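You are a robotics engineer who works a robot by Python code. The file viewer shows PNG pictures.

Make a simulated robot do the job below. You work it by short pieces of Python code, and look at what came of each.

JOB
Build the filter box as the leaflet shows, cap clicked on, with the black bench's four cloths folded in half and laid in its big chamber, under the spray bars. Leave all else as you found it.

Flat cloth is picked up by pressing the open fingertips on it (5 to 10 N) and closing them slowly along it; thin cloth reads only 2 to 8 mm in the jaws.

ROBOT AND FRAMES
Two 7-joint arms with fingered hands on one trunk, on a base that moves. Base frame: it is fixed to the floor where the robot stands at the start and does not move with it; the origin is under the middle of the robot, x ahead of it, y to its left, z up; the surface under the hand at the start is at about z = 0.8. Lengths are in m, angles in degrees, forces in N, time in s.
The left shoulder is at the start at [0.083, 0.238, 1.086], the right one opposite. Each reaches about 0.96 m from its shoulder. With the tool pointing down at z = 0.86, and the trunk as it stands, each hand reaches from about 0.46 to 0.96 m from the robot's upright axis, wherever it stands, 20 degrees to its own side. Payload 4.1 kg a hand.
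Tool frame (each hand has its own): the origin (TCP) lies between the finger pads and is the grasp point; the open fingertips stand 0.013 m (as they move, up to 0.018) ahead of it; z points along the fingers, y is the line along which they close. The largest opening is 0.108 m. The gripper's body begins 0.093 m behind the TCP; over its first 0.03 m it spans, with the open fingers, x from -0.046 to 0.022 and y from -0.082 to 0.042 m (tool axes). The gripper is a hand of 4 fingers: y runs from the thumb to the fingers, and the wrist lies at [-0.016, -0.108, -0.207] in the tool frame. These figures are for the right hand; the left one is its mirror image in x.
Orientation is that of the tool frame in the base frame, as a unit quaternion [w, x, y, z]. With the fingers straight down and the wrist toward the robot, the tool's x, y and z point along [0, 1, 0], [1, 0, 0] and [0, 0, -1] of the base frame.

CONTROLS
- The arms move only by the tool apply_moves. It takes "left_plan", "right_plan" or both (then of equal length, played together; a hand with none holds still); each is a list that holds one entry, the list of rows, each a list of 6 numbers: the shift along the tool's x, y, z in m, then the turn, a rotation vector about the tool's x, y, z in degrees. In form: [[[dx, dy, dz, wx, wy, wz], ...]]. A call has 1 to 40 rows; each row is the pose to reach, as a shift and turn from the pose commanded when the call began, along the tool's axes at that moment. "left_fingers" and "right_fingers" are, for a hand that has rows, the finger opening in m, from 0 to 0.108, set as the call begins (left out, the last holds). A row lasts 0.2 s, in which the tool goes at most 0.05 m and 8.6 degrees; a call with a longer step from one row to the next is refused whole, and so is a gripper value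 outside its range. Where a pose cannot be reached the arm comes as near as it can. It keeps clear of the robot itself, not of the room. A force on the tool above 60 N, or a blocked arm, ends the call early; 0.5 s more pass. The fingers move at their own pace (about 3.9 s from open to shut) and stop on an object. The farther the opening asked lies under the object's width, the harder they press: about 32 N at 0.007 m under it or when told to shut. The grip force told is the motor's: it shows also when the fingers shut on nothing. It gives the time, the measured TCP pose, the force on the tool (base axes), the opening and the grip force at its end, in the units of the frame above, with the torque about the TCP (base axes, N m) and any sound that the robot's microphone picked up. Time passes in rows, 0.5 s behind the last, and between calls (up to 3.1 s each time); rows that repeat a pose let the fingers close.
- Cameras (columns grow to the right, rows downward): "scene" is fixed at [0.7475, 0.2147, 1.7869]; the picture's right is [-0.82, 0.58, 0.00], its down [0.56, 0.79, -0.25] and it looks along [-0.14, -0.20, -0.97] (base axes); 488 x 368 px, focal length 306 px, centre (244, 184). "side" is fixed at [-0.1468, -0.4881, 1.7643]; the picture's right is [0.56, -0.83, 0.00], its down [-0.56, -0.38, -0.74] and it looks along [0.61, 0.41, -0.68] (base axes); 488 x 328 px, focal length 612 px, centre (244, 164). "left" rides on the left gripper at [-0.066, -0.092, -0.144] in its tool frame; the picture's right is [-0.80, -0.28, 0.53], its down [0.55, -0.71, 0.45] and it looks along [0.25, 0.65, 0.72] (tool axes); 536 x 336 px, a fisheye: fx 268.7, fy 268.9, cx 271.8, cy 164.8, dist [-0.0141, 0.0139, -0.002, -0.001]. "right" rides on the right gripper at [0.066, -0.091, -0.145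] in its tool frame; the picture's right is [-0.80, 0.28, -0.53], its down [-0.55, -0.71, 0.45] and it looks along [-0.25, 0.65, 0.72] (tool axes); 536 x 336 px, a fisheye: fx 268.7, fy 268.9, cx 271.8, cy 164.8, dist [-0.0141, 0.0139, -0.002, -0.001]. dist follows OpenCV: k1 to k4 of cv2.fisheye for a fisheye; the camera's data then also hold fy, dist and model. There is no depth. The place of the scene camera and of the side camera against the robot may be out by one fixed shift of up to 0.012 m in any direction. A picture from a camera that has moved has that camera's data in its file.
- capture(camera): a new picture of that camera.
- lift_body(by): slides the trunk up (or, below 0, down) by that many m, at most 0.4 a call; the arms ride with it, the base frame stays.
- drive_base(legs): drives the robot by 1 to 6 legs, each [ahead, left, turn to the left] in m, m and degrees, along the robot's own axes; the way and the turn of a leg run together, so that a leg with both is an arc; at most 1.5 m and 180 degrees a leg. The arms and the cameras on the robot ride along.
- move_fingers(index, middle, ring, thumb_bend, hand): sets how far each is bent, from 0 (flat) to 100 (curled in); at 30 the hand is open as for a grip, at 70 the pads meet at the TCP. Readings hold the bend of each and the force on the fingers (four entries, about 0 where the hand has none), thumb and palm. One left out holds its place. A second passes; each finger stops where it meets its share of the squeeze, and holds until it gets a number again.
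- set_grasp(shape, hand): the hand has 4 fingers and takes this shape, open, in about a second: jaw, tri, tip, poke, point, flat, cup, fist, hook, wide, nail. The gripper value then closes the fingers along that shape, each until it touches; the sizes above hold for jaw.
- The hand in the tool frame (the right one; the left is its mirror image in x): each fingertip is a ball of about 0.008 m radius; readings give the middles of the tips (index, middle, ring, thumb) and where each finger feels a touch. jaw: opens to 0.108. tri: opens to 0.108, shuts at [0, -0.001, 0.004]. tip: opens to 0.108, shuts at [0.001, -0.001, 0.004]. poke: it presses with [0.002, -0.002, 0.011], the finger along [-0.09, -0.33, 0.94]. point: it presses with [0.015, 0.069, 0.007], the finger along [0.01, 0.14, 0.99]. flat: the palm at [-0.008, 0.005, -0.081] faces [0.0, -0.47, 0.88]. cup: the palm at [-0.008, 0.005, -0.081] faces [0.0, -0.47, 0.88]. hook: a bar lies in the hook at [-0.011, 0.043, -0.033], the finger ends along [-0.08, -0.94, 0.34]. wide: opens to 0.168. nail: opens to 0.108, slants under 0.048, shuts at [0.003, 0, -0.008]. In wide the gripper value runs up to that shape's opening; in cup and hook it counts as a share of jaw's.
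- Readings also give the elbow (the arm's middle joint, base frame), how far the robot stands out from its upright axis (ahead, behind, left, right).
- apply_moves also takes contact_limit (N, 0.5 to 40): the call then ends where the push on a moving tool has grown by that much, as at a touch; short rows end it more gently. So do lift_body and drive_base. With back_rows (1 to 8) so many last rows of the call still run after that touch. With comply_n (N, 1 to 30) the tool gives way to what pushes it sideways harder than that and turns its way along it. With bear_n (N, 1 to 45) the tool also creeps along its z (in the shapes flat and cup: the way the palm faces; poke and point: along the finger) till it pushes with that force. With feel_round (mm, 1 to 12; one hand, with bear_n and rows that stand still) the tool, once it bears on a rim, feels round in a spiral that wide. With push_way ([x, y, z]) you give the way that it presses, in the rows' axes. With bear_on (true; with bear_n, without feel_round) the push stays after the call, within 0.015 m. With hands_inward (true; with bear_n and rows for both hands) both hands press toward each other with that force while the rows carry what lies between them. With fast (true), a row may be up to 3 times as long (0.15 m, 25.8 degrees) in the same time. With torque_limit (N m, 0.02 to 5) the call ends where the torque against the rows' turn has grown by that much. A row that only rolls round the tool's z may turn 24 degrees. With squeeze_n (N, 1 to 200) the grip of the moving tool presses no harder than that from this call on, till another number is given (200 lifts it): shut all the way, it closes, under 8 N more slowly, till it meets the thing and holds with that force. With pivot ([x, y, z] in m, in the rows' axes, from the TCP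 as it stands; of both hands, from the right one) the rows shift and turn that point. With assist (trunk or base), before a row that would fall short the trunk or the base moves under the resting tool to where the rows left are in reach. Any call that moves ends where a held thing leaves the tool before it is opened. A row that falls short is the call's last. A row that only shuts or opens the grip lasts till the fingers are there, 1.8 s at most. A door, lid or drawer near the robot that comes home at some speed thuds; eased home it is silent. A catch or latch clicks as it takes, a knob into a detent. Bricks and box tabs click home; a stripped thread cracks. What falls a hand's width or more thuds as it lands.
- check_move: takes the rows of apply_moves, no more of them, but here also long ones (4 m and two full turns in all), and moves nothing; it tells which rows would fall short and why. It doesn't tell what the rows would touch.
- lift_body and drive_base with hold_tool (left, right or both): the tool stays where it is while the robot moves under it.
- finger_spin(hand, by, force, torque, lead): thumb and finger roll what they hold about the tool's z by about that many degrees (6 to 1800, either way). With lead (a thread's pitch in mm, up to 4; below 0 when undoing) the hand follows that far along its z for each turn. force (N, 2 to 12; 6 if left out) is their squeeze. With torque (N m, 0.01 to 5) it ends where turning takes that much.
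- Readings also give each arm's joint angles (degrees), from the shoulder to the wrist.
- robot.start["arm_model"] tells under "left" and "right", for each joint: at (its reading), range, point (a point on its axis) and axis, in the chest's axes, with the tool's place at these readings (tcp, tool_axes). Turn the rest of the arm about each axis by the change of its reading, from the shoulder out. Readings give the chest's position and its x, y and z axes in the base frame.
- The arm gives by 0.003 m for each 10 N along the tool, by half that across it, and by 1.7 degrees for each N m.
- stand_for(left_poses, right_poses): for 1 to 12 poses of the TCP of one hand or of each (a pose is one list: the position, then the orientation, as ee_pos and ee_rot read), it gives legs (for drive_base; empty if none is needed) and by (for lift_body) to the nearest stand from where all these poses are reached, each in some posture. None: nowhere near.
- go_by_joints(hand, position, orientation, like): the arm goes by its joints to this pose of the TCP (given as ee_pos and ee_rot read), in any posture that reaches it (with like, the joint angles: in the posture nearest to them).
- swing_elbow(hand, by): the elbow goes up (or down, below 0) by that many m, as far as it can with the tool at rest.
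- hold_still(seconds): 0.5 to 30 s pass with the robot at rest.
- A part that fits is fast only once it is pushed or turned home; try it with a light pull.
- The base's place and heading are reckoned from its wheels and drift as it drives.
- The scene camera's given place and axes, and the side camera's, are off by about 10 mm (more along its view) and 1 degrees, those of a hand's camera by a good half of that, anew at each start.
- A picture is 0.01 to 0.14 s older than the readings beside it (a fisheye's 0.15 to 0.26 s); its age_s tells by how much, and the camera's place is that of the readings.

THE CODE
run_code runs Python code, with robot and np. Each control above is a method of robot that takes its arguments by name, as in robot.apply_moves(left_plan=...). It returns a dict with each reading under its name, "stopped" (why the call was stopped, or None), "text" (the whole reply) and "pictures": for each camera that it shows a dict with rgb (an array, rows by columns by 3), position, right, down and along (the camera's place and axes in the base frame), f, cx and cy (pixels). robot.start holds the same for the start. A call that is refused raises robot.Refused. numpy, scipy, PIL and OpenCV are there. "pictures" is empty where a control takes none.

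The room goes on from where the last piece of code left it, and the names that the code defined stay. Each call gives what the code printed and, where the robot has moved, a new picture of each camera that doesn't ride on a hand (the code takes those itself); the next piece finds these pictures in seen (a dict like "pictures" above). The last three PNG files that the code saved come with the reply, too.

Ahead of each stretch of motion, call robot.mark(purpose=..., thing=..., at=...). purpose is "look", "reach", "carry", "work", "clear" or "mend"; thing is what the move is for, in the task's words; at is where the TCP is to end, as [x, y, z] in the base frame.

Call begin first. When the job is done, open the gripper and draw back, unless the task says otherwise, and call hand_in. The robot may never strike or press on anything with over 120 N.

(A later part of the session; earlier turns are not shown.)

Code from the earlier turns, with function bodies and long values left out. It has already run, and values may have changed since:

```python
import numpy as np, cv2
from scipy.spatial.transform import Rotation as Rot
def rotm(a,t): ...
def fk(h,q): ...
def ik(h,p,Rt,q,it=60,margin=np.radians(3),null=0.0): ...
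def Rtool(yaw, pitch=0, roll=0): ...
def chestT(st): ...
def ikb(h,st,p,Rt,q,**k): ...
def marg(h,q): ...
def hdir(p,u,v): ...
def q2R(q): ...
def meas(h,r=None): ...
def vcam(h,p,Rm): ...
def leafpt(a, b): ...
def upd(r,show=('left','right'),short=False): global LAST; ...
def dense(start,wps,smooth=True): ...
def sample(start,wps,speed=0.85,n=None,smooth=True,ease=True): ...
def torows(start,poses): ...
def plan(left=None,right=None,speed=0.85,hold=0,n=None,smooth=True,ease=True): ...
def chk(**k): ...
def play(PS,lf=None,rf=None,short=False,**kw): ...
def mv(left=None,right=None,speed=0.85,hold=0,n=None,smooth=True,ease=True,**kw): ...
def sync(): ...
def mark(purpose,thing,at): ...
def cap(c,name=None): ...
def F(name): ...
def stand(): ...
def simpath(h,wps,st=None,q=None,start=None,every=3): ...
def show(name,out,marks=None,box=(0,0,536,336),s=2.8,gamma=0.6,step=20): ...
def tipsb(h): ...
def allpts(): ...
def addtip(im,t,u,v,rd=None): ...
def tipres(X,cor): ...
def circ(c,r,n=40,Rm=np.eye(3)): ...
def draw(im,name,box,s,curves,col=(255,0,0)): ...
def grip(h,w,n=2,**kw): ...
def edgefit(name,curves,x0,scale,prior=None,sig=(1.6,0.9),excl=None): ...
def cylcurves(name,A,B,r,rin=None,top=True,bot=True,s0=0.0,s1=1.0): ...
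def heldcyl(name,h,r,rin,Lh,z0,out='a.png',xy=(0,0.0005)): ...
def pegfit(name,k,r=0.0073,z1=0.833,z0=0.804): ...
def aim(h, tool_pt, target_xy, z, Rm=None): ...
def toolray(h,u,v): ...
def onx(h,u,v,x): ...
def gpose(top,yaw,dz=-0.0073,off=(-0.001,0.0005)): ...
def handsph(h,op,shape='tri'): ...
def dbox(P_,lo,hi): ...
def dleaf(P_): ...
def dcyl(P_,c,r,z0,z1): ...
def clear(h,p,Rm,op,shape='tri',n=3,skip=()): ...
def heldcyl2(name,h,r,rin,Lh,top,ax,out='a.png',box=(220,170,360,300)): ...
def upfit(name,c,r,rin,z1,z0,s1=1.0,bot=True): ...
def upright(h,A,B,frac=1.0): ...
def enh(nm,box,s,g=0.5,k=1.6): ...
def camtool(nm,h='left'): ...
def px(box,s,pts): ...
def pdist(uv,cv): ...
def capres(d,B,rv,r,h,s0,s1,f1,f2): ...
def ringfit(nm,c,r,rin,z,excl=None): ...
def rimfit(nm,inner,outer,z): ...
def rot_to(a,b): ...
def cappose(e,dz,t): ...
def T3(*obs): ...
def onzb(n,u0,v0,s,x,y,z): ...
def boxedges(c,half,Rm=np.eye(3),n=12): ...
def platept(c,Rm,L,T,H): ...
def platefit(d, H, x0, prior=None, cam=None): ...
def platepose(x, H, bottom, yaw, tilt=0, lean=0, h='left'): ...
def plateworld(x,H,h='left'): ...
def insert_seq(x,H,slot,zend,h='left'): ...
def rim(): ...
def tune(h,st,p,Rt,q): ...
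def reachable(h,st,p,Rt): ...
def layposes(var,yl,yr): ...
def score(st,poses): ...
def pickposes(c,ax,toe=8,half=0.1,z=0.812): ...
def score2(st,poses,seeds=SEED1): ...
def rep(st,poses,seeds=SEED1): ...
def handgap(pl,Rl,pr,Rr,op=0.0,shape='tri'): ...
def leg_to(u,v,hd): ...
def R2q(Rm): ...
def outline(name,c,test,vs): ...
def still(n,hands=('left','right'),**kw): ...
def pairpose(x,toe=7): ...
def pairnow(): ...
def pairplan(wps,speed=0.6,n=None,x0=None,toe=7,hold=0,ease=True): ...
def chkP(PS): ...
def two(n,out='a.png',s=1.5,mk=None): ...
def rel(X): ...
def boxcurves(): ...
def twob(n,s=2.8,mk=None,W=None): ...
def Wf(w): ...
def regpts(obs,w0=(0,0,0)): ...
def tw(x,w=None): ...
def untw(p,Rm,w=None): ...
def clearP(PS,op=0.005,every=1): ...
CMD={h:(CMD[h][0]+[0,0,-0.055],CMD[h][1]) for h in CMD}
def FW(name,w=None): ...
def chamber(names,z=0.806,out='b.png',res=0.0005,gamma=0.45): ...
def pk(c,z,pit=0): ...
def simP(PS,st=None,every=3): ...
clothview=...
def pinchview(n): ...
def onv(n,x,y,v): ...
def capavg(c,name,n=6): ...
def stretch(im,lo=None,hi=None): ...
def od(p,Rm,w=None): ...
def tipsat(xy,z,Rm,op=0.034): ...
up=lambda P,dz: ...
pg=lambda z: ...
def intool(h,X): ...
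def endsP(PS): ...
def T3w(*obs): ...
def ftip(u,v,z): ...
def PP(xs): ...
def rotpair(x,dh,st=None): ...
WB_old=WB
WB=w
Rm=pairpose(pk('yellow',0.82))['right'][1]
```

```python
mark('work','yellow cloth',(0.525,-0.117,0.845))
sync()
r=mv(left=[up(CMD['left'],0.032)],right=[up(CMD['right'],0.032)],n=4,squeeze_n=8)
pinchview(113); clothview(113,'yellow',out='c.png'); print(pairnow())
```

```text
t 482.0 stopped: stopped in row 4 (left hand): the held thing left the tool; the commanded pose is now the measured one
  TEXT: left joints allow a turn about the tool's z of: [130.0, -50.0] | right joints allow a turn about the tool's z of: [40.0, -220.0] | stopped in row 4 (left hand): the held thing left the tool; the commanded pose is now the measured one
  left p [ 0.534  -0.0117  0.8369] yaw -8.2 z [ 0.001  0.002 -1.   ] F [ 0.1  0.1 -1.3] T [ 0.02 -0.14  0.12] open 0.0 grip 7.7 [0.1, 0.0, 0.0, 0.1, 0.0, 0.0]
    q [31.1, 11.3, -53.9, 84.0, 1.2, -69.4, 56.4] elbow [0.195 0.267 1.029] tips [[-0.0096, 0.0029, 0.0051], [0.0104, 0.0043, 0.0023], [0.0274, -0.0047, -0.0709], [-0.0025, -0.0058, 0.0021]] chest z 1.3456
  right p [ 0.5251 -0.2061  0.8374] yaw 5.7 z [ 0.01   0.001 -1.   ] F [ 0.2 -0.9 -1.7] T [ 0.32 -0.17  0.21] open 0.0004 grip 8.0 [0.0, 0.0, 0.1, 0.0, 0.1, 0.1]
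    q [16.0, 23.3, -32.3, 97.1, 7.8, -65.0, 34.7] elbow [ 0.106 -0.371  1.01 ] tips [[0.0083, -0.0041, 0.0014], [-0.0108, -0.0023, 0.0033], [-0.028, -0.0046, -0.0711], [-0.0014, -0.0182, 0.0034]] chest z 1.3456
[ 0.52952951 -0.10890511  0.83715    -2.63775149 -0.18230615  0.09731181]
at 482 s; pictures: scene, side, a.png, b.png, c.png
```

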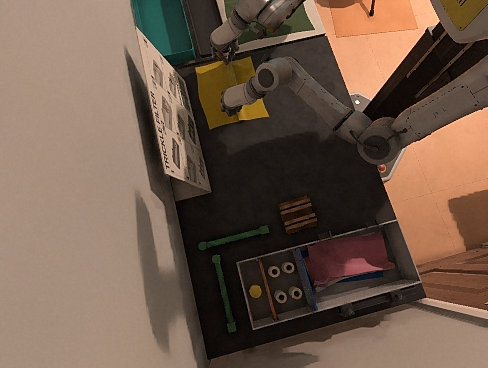

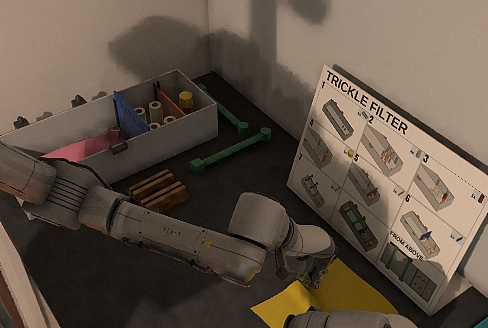

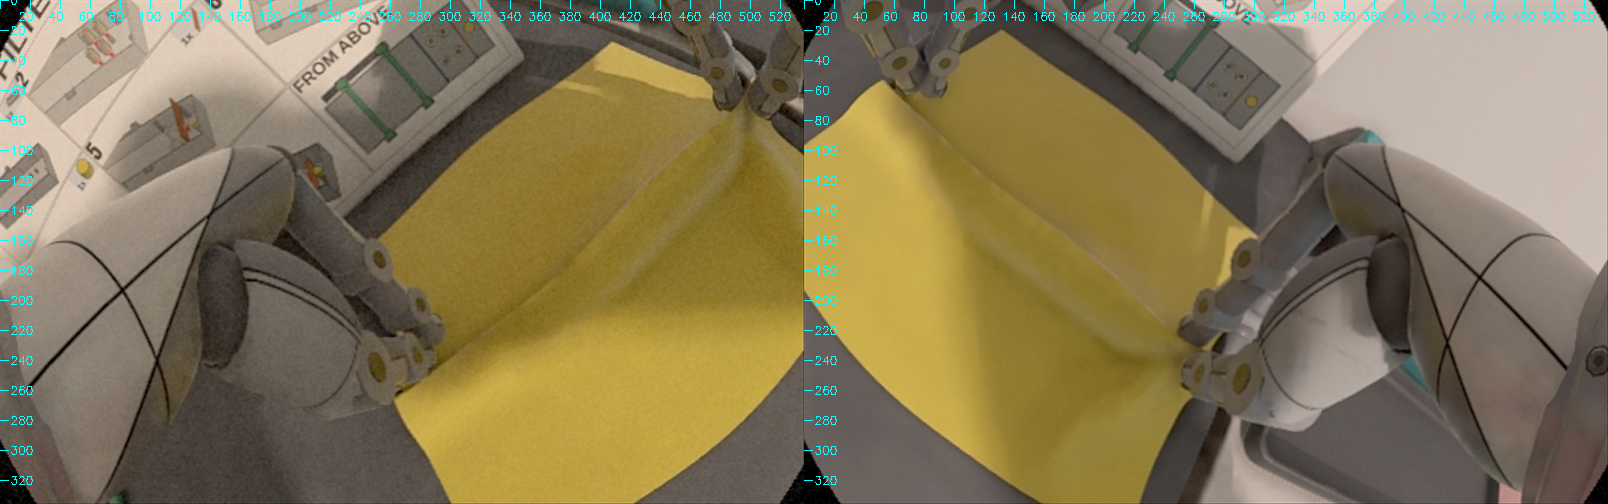

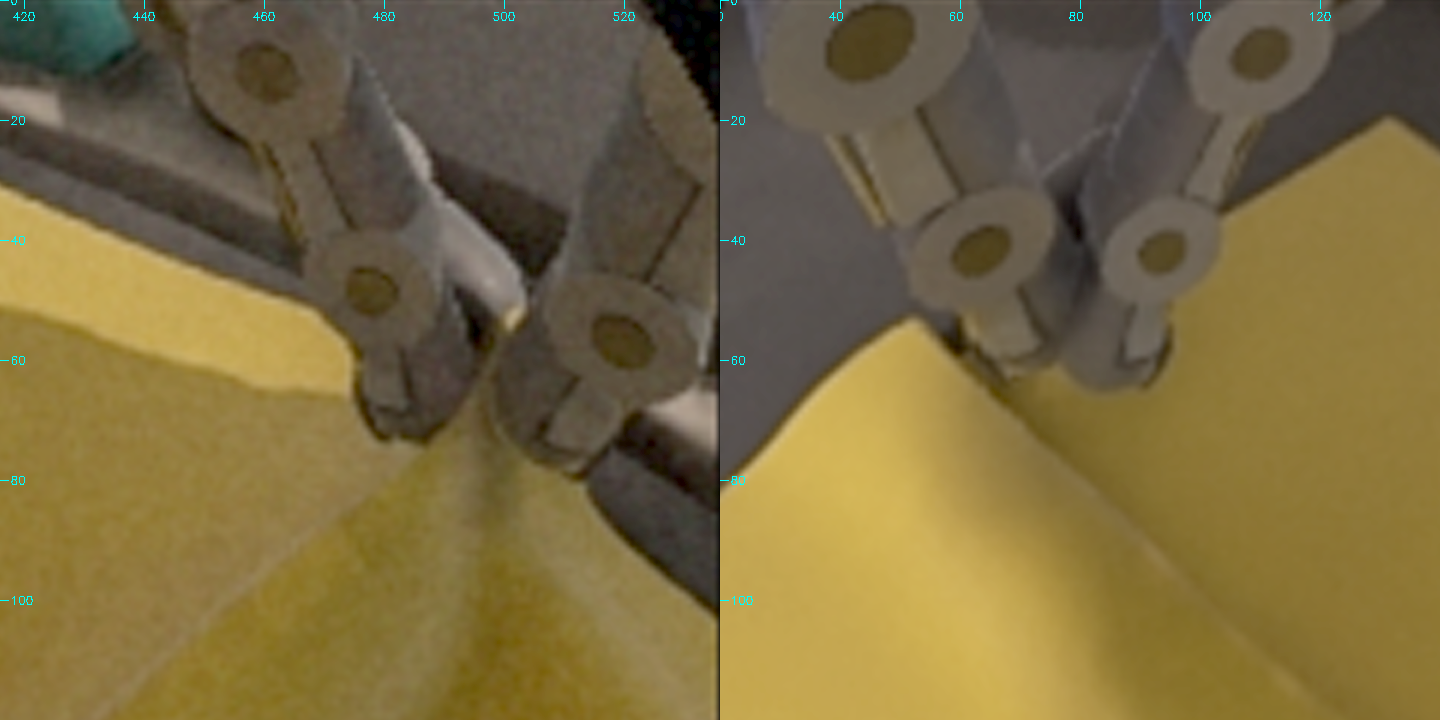

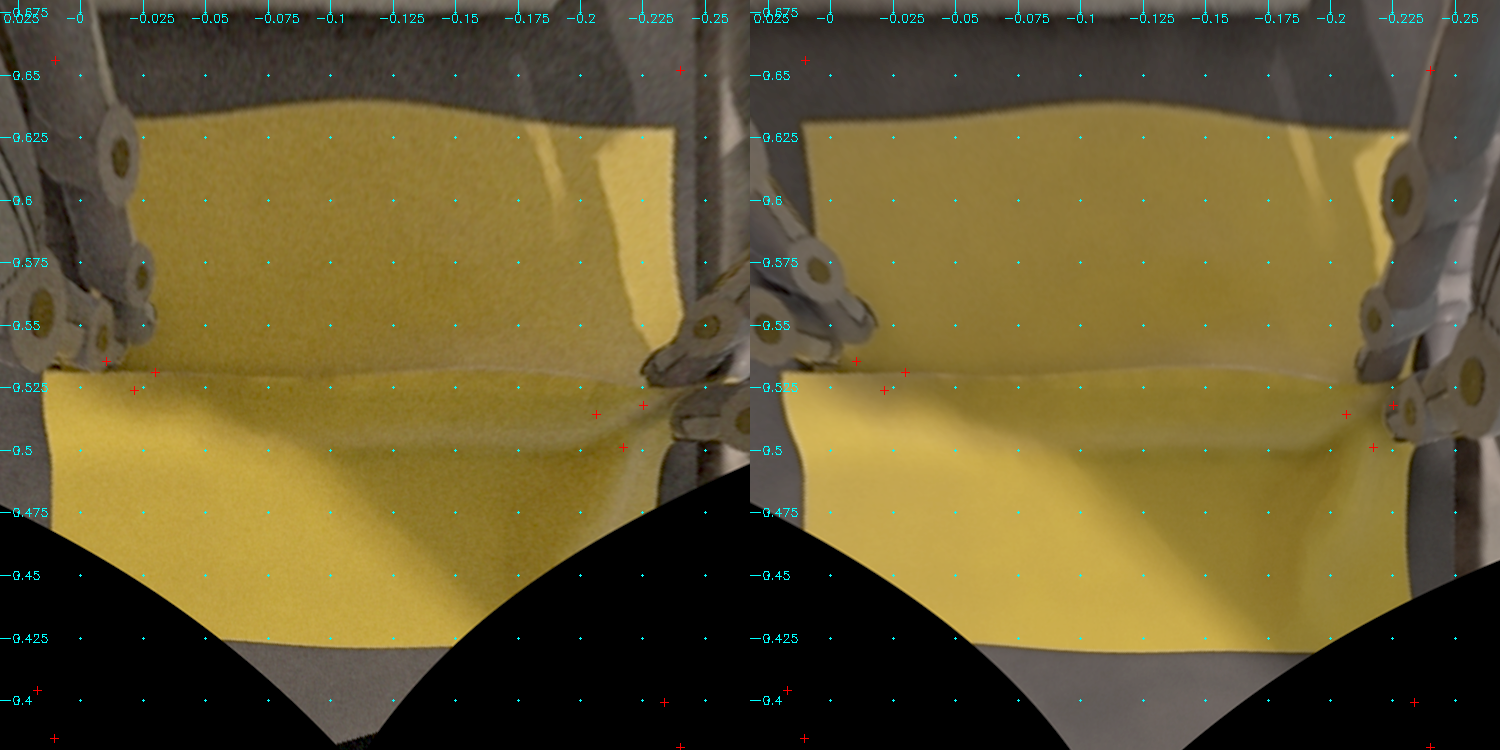

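```python
ap,e=T3w(('L113',0,0,1.5,394,398),('R113',20,0,6,912-720,318)); print(ap,e)
mark('mend','yellow cloth',(0.519,-0.021,0.814))
Rm=pairpose(pk('yellow',0.82))['left'][1]
PS=plan(left=[od((0.52,-0.021,0.838),Rm)],n=3,hold=2)
r=play(PS,lf=0.042,short=True)
r=mv(left=[od((0.52,-0.021,0.815),Rm)],n=3,short=True)
r=still(3,('left',),bear_n=5,short=True)
r=still(9,('left',),lf=0.0,squeeze_n=7.5,bear_n=6)
pinchview(114); clothview(114,'yellow',out='c.png')
```

```text
[0.5251 0.0083 0.8129] 1.0
t 483.6 stopped: None
  TEXT: left joints allow a turn about the tool's z of: [130.0, -40.0]
  left p [ 0.5241 -0.0126  0.838 ] yaw -8.2 z [ 0.007 -0.001 -1.   ] F [-0.1  0.6 -1.7] T [-0.13 -0.14  0.05] open 0.0422 grip 0.0 [0.1, 0.0, 0.0, 0.0, 0.0, 0.0]
t 484.8 stopped: None
  TEXT: left joints allow a turn about the tool's z of: [130.0, -50.0]
  left p [ 0.5242 -0.0124  0.815 ] yaw -8.2 z [ 0.007  0.002 -1.   ] F [ 0.6 -0.5 -1.8] T [-0.04 -0.28  0.08] open 0.0422 grip 0.1 [0.0, 0.0, 0.0, 0.0, 0.0, 0.1]
t 485.9 stopped: None
  TEXT: left joints allow a turn about the tool's z of: [120.0, -50.0]
  left p [ 0.5244 -0.0133  0.8127] yaw -8.2 z [ 0.007 -0.001 -1.   ] F [-0.7 -0.2  9.1] T [ 0.04 -0.09  0.1 ] open 0.0433 grip 0.2 [0.1, 0.0, 0.0, 0.0, 1.3, 0.0]
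t 489.8 stopped: None
  TEXT: left joints allow a turn about the tool's z of: [120.0, -50.0]
  left p [ 0.5259 -0.0131  0.8129] yaw -8.3 z [ 0.012  0.003 -1.   ] F [3.4 0.2 6.7] T [-0.16 -0.25  0.05] open 0.0091 grip 7.3 [0.1, 0.0, 0.0, 0.0, 0.1, 0.0]
    q [29.1, 10.5, -54.7, 81.5, -1.8, -66.0, 57.6] elbow [0.183 0.264 1.021] tips [[-0.0087, 0.0117, 0.0028], [0.0088, 0.0014, 0.0037], [0.0271, -0.0057, -0.0709], [-0.0011, -0.0121, 0.0027]] chest z 1.3457
at 491 s; pictures: scene, side, a.png, b.png, c.png
```

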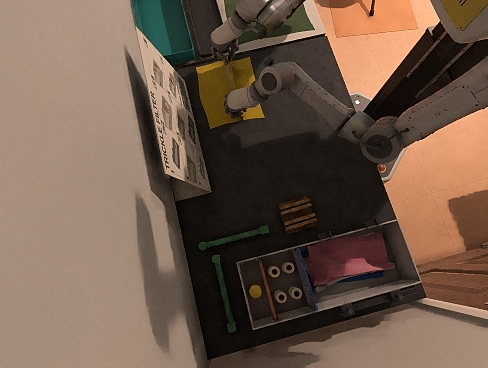

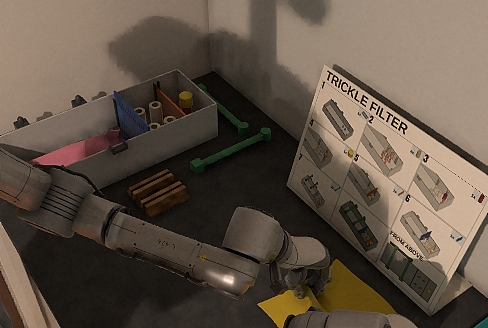

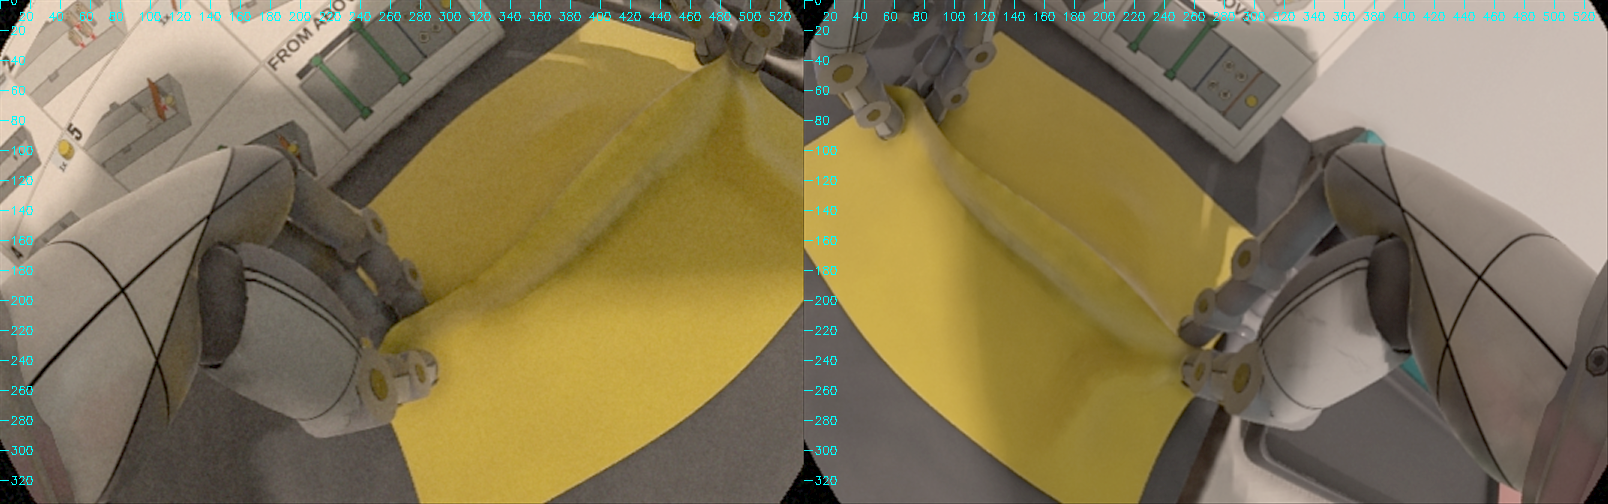

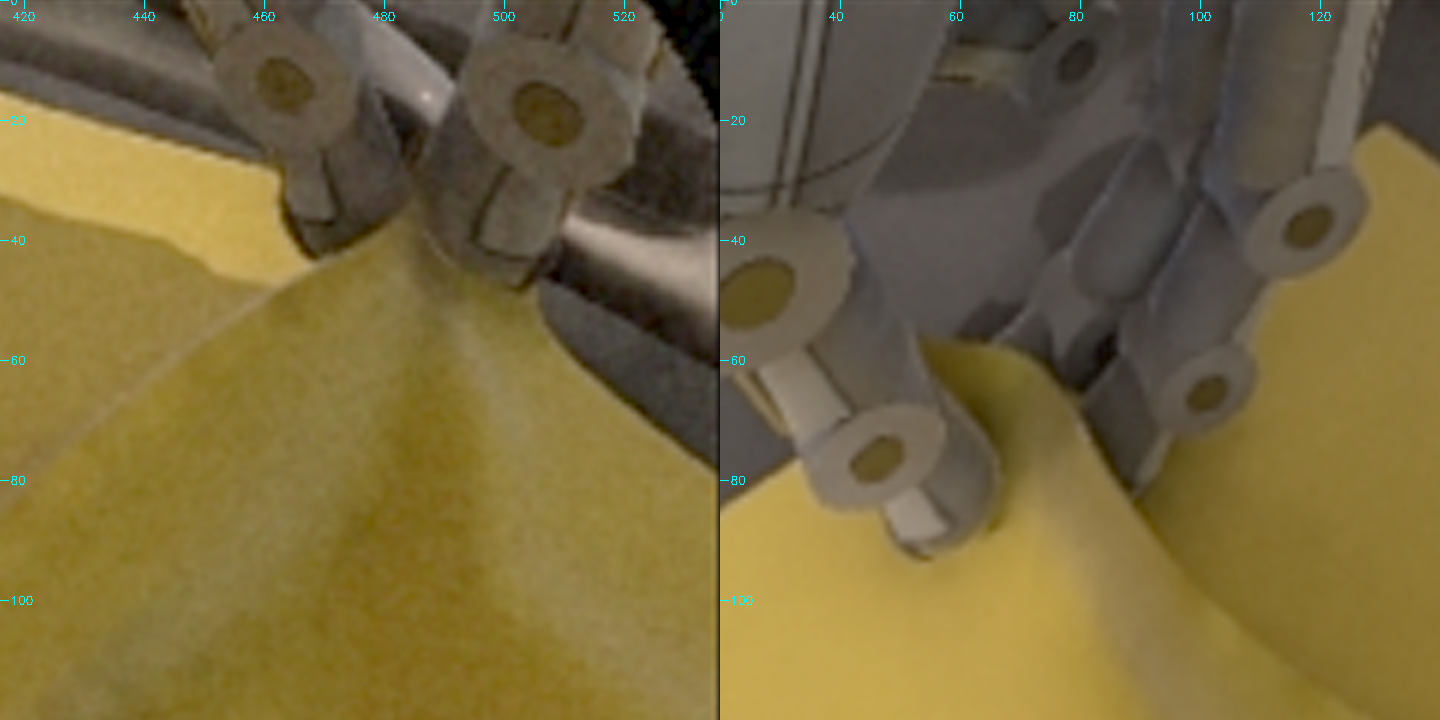

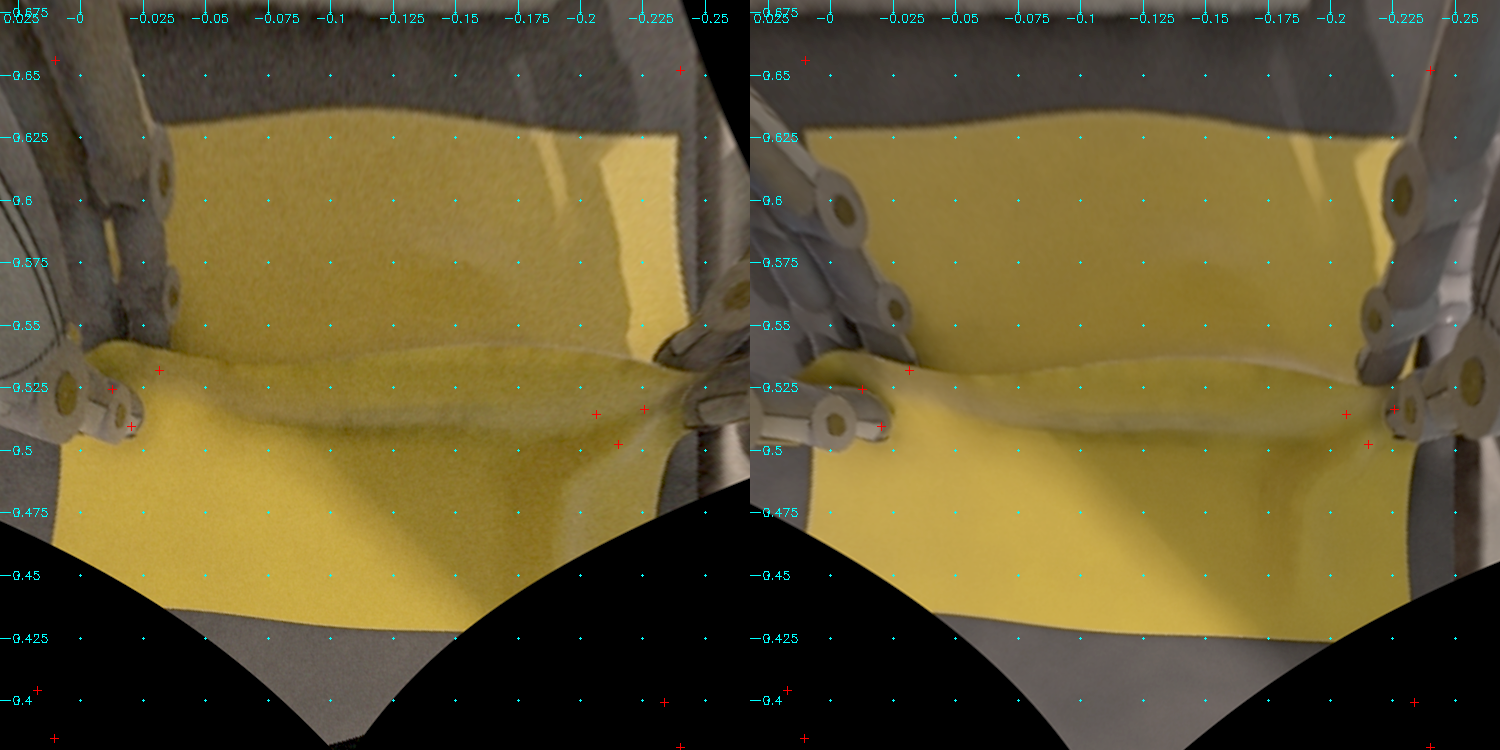

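```python
sync(); x0=pairnow(); print(x0)
H=float(np.linalg.norm((CMD['left'][0]-CMD['right'][0])[:2])/2)
xe=rotpair(tw((0.32,0.495,1.06,90,22,H),WB_old),-(52.0-stand()[2])); print(np.round(xe,3))
W_=[(x0[0],x0[1],0.86,x0[3],1,H),(x0[0]+0.003,x0[1]+0.005,0.945,x0[3]+3,7,H),xe]
PS=plan(left=[pairpose(x)['left'] for x in W_],right=[pairpose(x)['right'] for x in W_],speed=0.55)
d=[np.linalg.norm(a[0]-b[0]) for a,b in zip(PS['left'],PS['right'])]; print(np.round(d,4))
PSa=plan(left=[pairpose(W_[0])['left']],right=[pairpose(W_[0])['right']],n=4)
PSb=pairplan(W_[1:],x0=np.array(W_[0]),speed=0.55)
PS={h:PSa[h]+PSb[h] for h in PSa}
simP(PS,every=4); chkP(PS)
mark('work','yellow cloth',xe[:3])
r=play(PS)
two(115); show('L115','L.png'); show('R115','R.png')
```

```text
[ 0.52549353 -0.10968188  0.82515    -0.22042897  0.14287383  0.09739289]
[ 0.546 -0.044  1.06  37.024 22.     0.097]
[0.1947 0.1943 0.1934 0.1929 0.1923 0.1915 0.1901 0.1883 0.1866 0.1853
 0.1849 0.1857 0.1882 0.1913 0.1932]
left 0 [ 0.526 -0.013  0.823] err 0.000 0.0 marg 34 [ 30.  11. -55.  81.  -1. -67.  58.] elb [0.19 0.27 1.03]
left 4 [ 0.526 -0.013  0.87 ] err 0.000 0.0 marg 37 [ 33.  14. -57.  89.   2. -73.  61.] elb [0.21 0.28 1.04]
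left 8 [ 0.522 -0.005  0.966] err 0.000 0.0 marg 29 [ 36.  16. -57. 102.  -4. -86.  66.] elb [0.22 0.29 1.05]
left 12 [0.505 0.017 1.033] err 0.000 0.0 marg 11 [  36.   11.  -55.  107.  -18. -104.   70.] elb [0.22 0.26 1.05]
left 16 [0.489 0.032 1.059] err 0.000 0.0 marg 2 [  33.    2.  -50.  102.  -35. -113.   68.] elb [0.2  0.2  1.03]
left 17 [0.488 0.033 1.06 ] err 0.000 0.0 marg 3 [  32.   -0.  -49.  101.  -38. -112.   67.] elb [0.19 0.19 1.03]
right 0 [ 0.525 -0.206  0.842] err 0.000 0.0 marg 47 [ 17.  24. -33.  96.   9. -65.  35.] elb [ 0.11 -0.37  1.01]
right 4 [ 0.525 -0.206  0.87 ] err 0.000 0.0 marg 43 [ 19.  29. -36. 101.  11. -66.  39.] elb [ 0.12 -0.4   1.03]
right 8 [ 0.538 -0.198  0.966] err 0.000 0.0 marg 32 [ 23.  35. -37. 112.  14. -68.  40.] elb [ 0.14 -0.43  1.06]
right 12 [ 0.572 -0.164  1.033] err 0.000 0.0 marg 31 [ 30.  41. -39. 113.  25. -57.  31.] elb [ 0.18 -0.46  1.11]
right 16 [ 0.602 -0.124  1.059] err 0.000 0.0 marg 37 [ 39.  44. -44. 107.  42. -43.  17.] elb [ 0.22 -0.46  1.15]
right 17 [ 0.605 -0.121  1.06 ] err 0.000 0.0 marg 38 [ 40.  45. -45. 106.  44. -42.  16.] elb [ 0.22 -0.46  1.15]
18 rows: every row is in reach
left 
t 497.2 stopped: None
  TEXT: left joints allow a turn about the tool's z of: [310.0, -20.0] | right joints allow a turn about the tool's z of: [30.0, -200.0]
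  left p [0.4875 0.0341 1.0558] yaw 29.5 z [ 0.303  0.225 -0.926] F [ 1.5  1.2 -2.3] T [-0.09 -0.17  0.02] open 0.0027 grip 7.1 [0.0, 0.0, 0.0, 0.0, 0.1, 0.1]
    q [33.6, 3.3, -52.5, 103.8, -34.4, -115.4, 70.8] elbow [0.203 0.212 1.034] tips [[-0.0095, 0.0084, 0.0027], [0.0088, 0.0019, 0.0051], [0.0271, -0.0057, -0.0709], [-0.0005, -0.011, 0.0027]] chest z 1.3456
  right p [ 0.6037 -0.121   1.0599] yaw 44.2 z [ 0.303  0.235 -0.924] F [-0.2 -1.6 -0.5] T [ 0.37 -0.11  0.09] open 0.0 grip 8.2 [0.0, 0.0, 0.1, 0.0, 0.0, 0.0]
    q [33.3, 35.1, -30.9, 108.1, 43.3, -53.1, 5.5] elbow [ 0.205 -0.425  1.099] tips [[0.0086, -0.0041, 0.0018], [-0.0108, -0.0037, 0.0033], [-0.028, -0.0046, -0.0711], [0.0006, -0.0167, 0.003]] chest z 1.3456
at 498 s; pictures: scene, side, a.png, L.png, R.png
```

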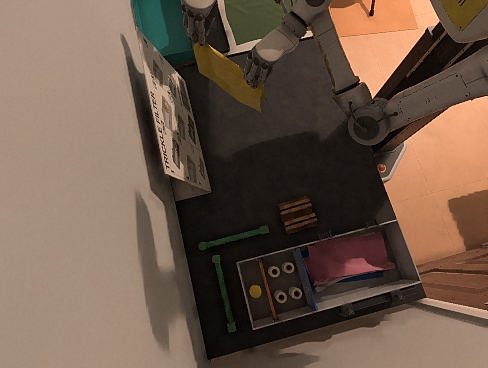

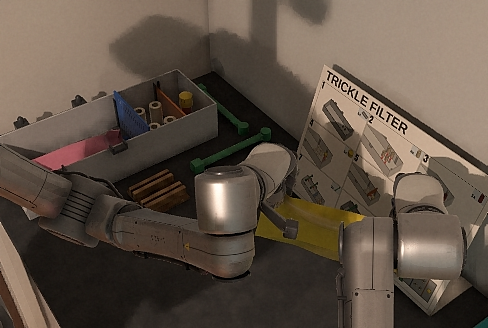

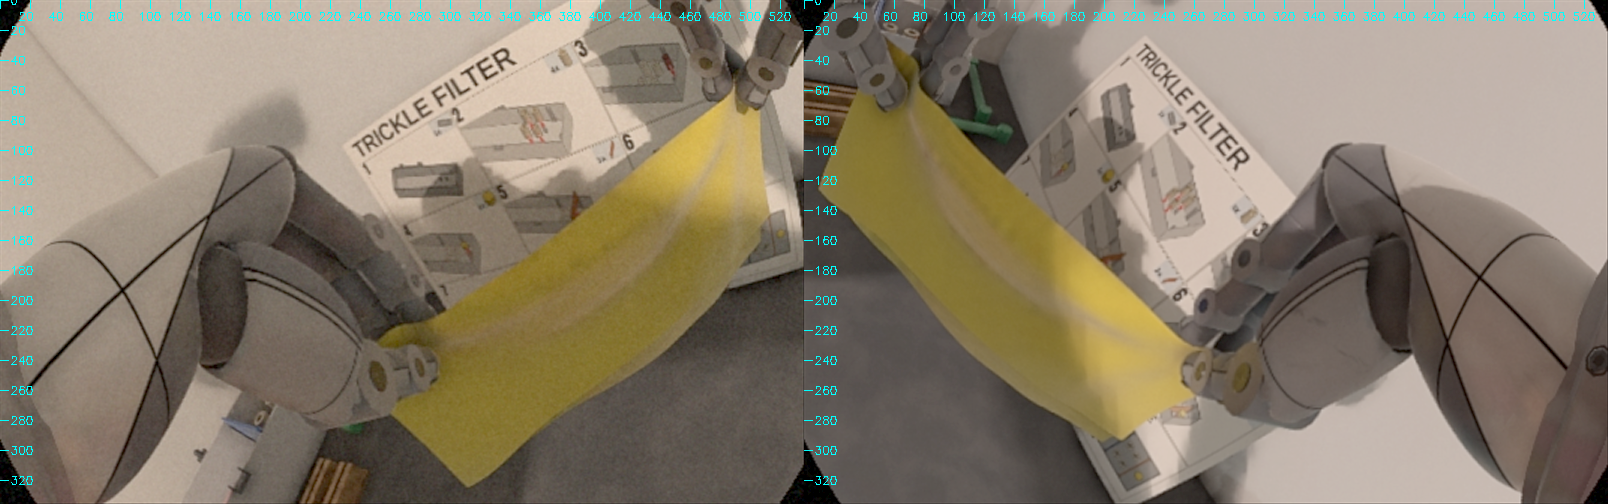

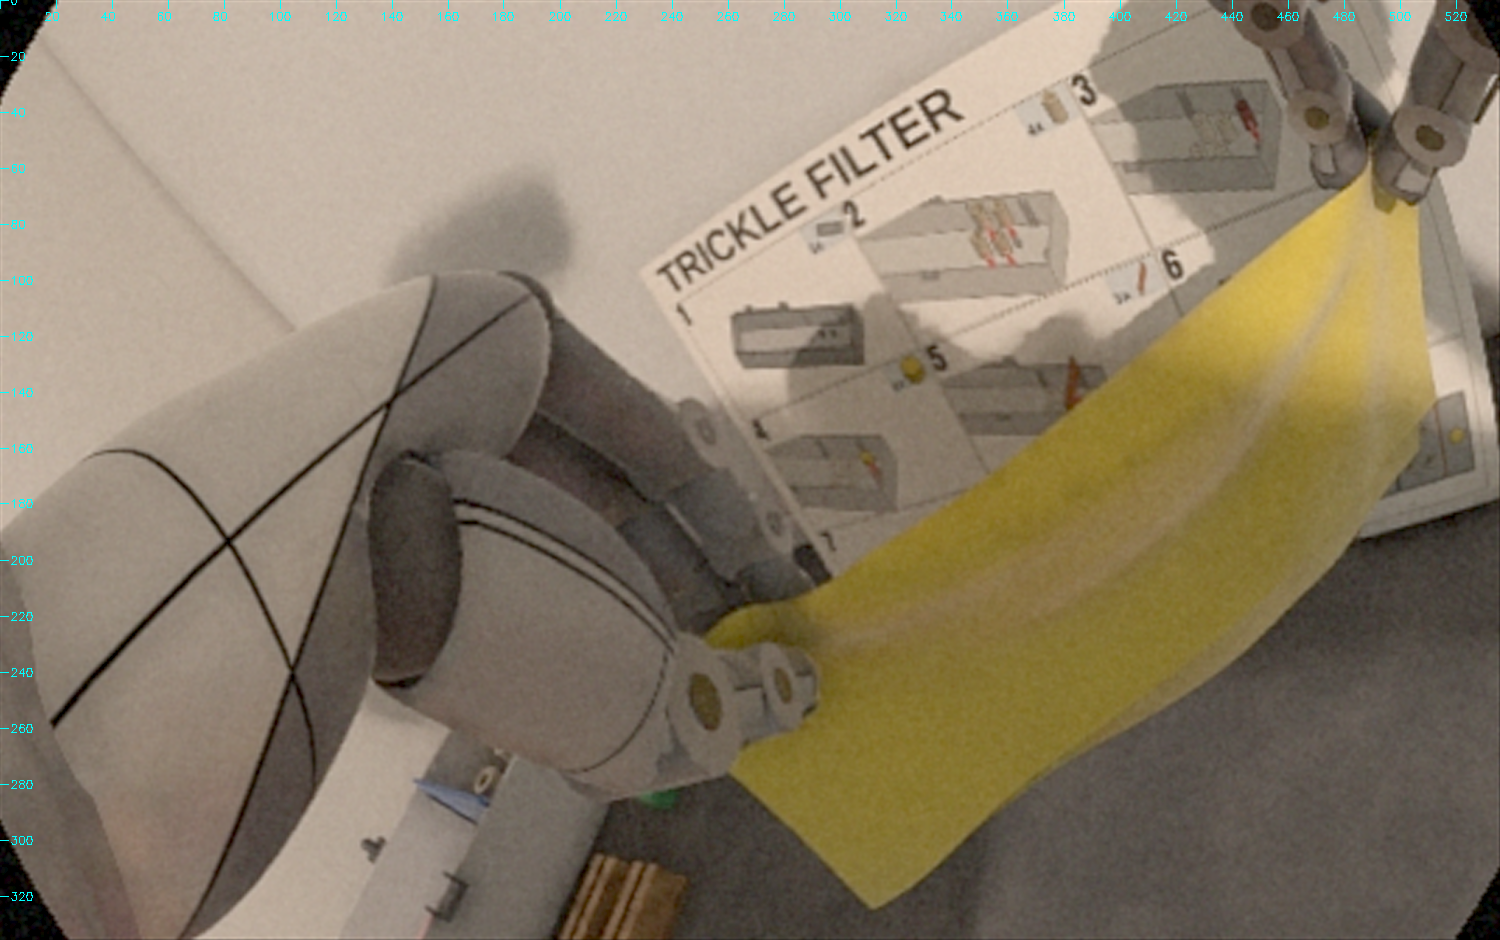

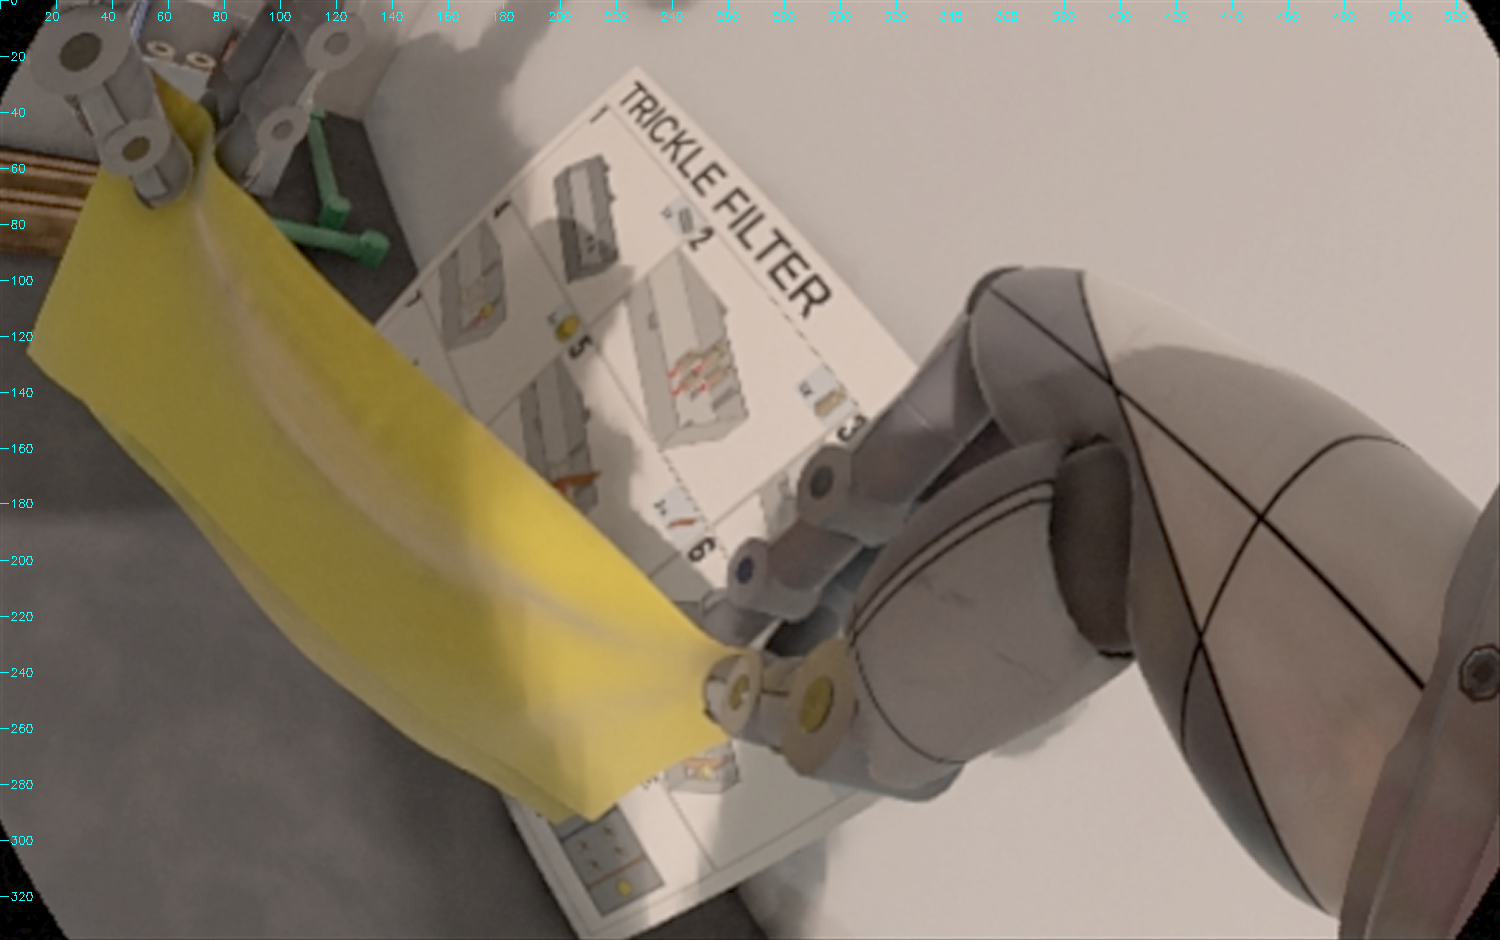

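```python
mark('carry','yellow cloth',(0.322,0.585,0.85))
WB_yel=WB
r=robot.drive_base(legs=[[0,0,53.0]]); upd(r,short=True); sync(); print(stand(), pairnow())
WB=WB_old
two(116); twob(116,mk=None,W=Wf(WB))
```

```text
t 501.3 stopped: None
  left p [0.2412 0.4787 1.0558] yaw 80.8 z [ 0.014  0.377 -0.926] F [-0.   0.9 -1.6] T [ 0.06 -0.18  0.09] open 0.0015 grip 7.5 [0.1, 0.0, 0.0, 0.0, 0.0, 0.2]
  right p [0.4344 0.4726 1.0602] yaw 95.7 z [ 0.012  0.385 -0.923] F [0.9 1.  0.1] T [0.09 0.21 0.19] open 0.0 grip 7.8 [0.0, 0.1, 0.1, 0.1, 0.1, 0.0]
(np.float64(-0.09802294527191192), np.float64(0.00026870098578241574), 50.7, 0.2641) [ 0.33779239  0.4756042   1.058      88.1941246  21.90252533  0.09668676]
at 502 s; pictures: scene, side, a.png, L.png, R.png
```

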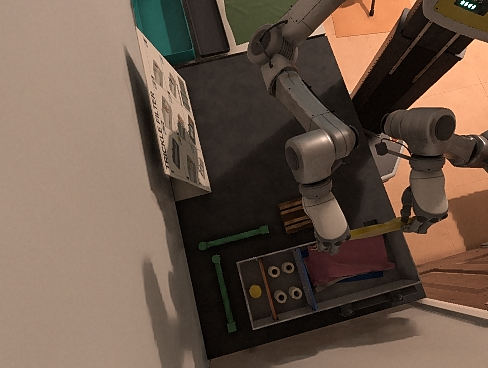

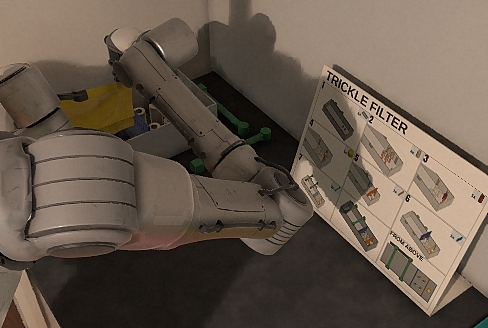

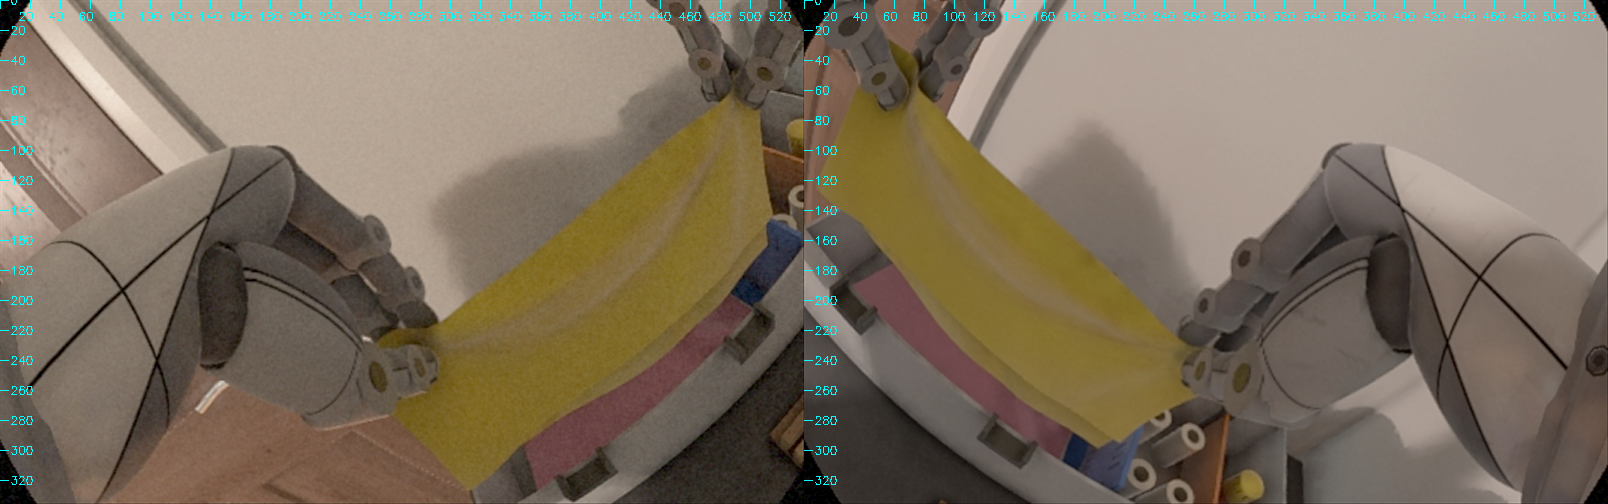

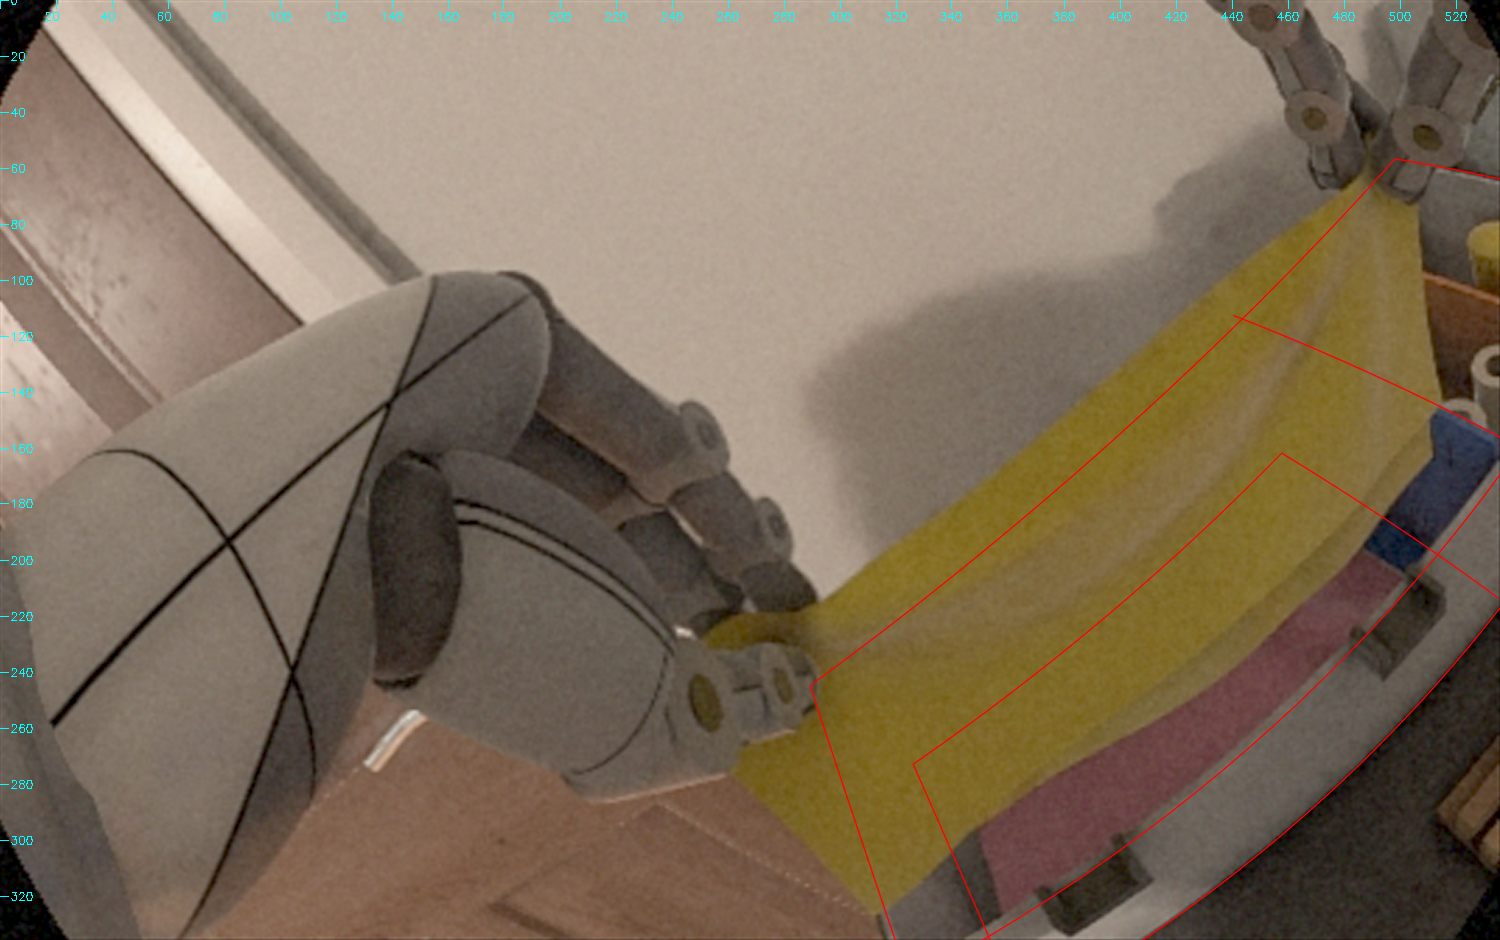

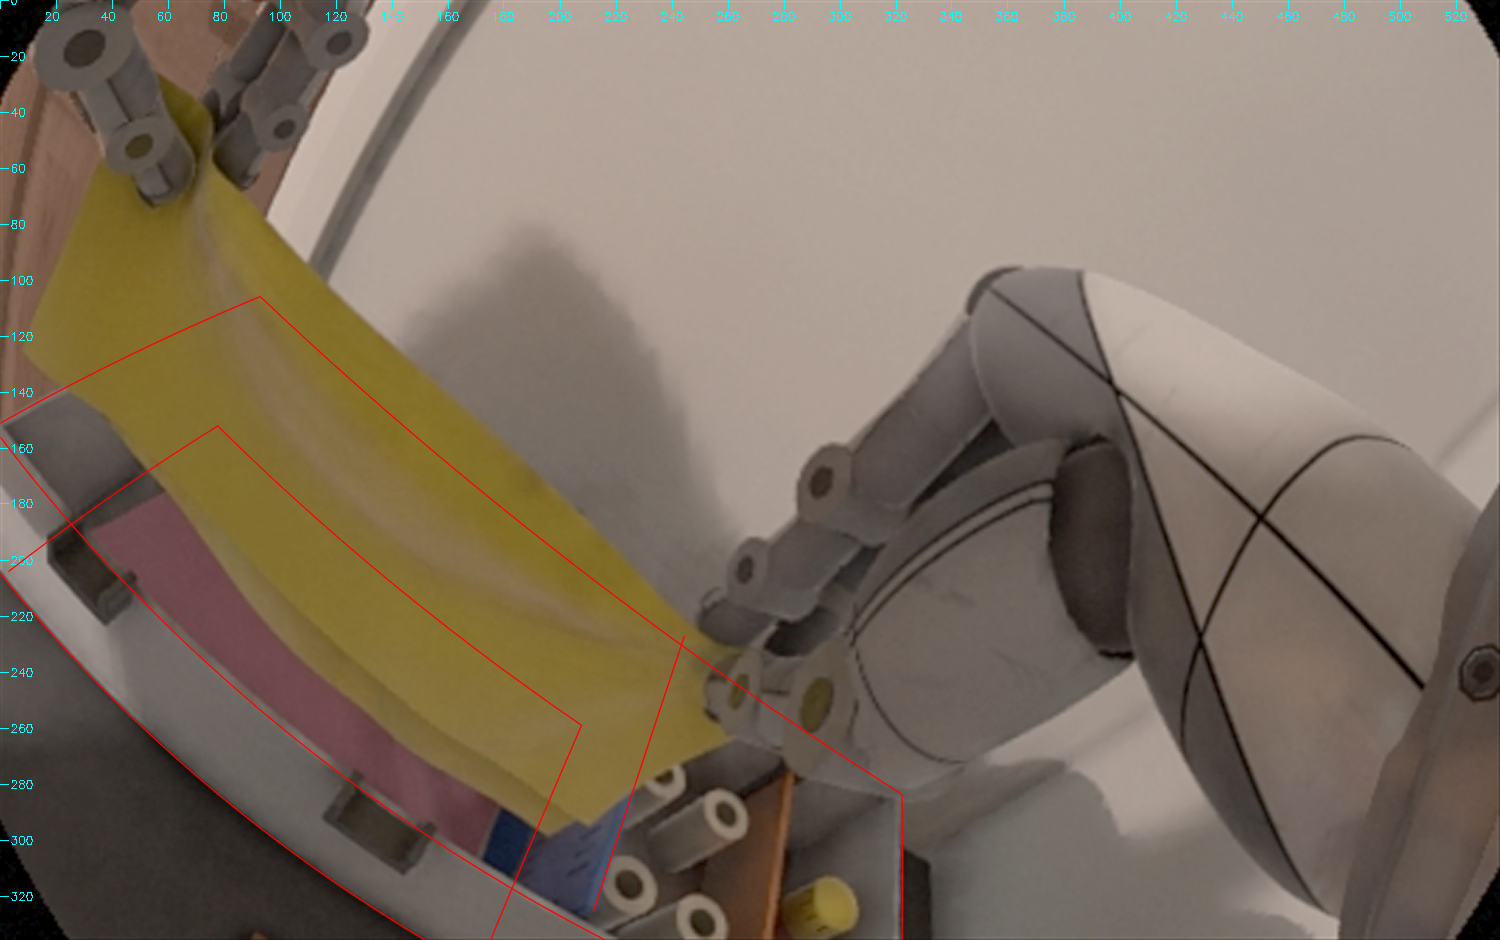

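```python
U=0.322; H=0.096
PS=pairplan([tw(x) for x in [(U+0.002,0.497,1.04,90,18,H),(U,0.494,1.0,90,10,H),(U,0.488,0.965,90,4,H),(U,0.498,0.93,90,2,H),(U,0.522,0.908,90,2,H),(U,0.55,0.888,90,2,H)]],speed=0.38)
clearP(PS,0.0)
r=play(PS,short=True)
two(117); show('L117','L.png'); show('R117','R.png'); chamber(['L117','R117'],z=0.818,gamma=0.5)
```

```text
8 [0.226 0.497 0.933] [(0.0171, 'cradles', 'thumb'), (0.0188, 'cradles', 'thumb')]
9 [0.226 0.507 0.919] [(0.0158, 'cradles', 'thumb'), (0.018, 'cradles', 'thumb')]
t 505.2 stopped: None
  TEXT: left joints allow a turn about the tool's z of: [260.0, -50.0] | right joints allow a turn about the tool's z of: [30.0, -40.0]
  left p [0.2353 0.5453 0.888 ] yaw 82.6 z [ 0.005  0.045 -0.999] F [ 0.2 -0.9 -0.8] T [ 0.32 -0.28 -0.02] open 0.0015 grip 7.6 [0.1, 0.0, 0.0, 0.1, 0.0, 0.0]
  right p [0.4276 0.5434 0.8882] yaw 96.6 z [-0.     0.043 -0.999] F [ 0.  -0.3  0.8] T [0.09 0.04 0.07] open 0.0 grip 8.0 [0.0, 0.1, 0.0, 0.0, 0.1, 0.0]
at 505 s; pictures: scene, side, L.png, R.png, b.png
```

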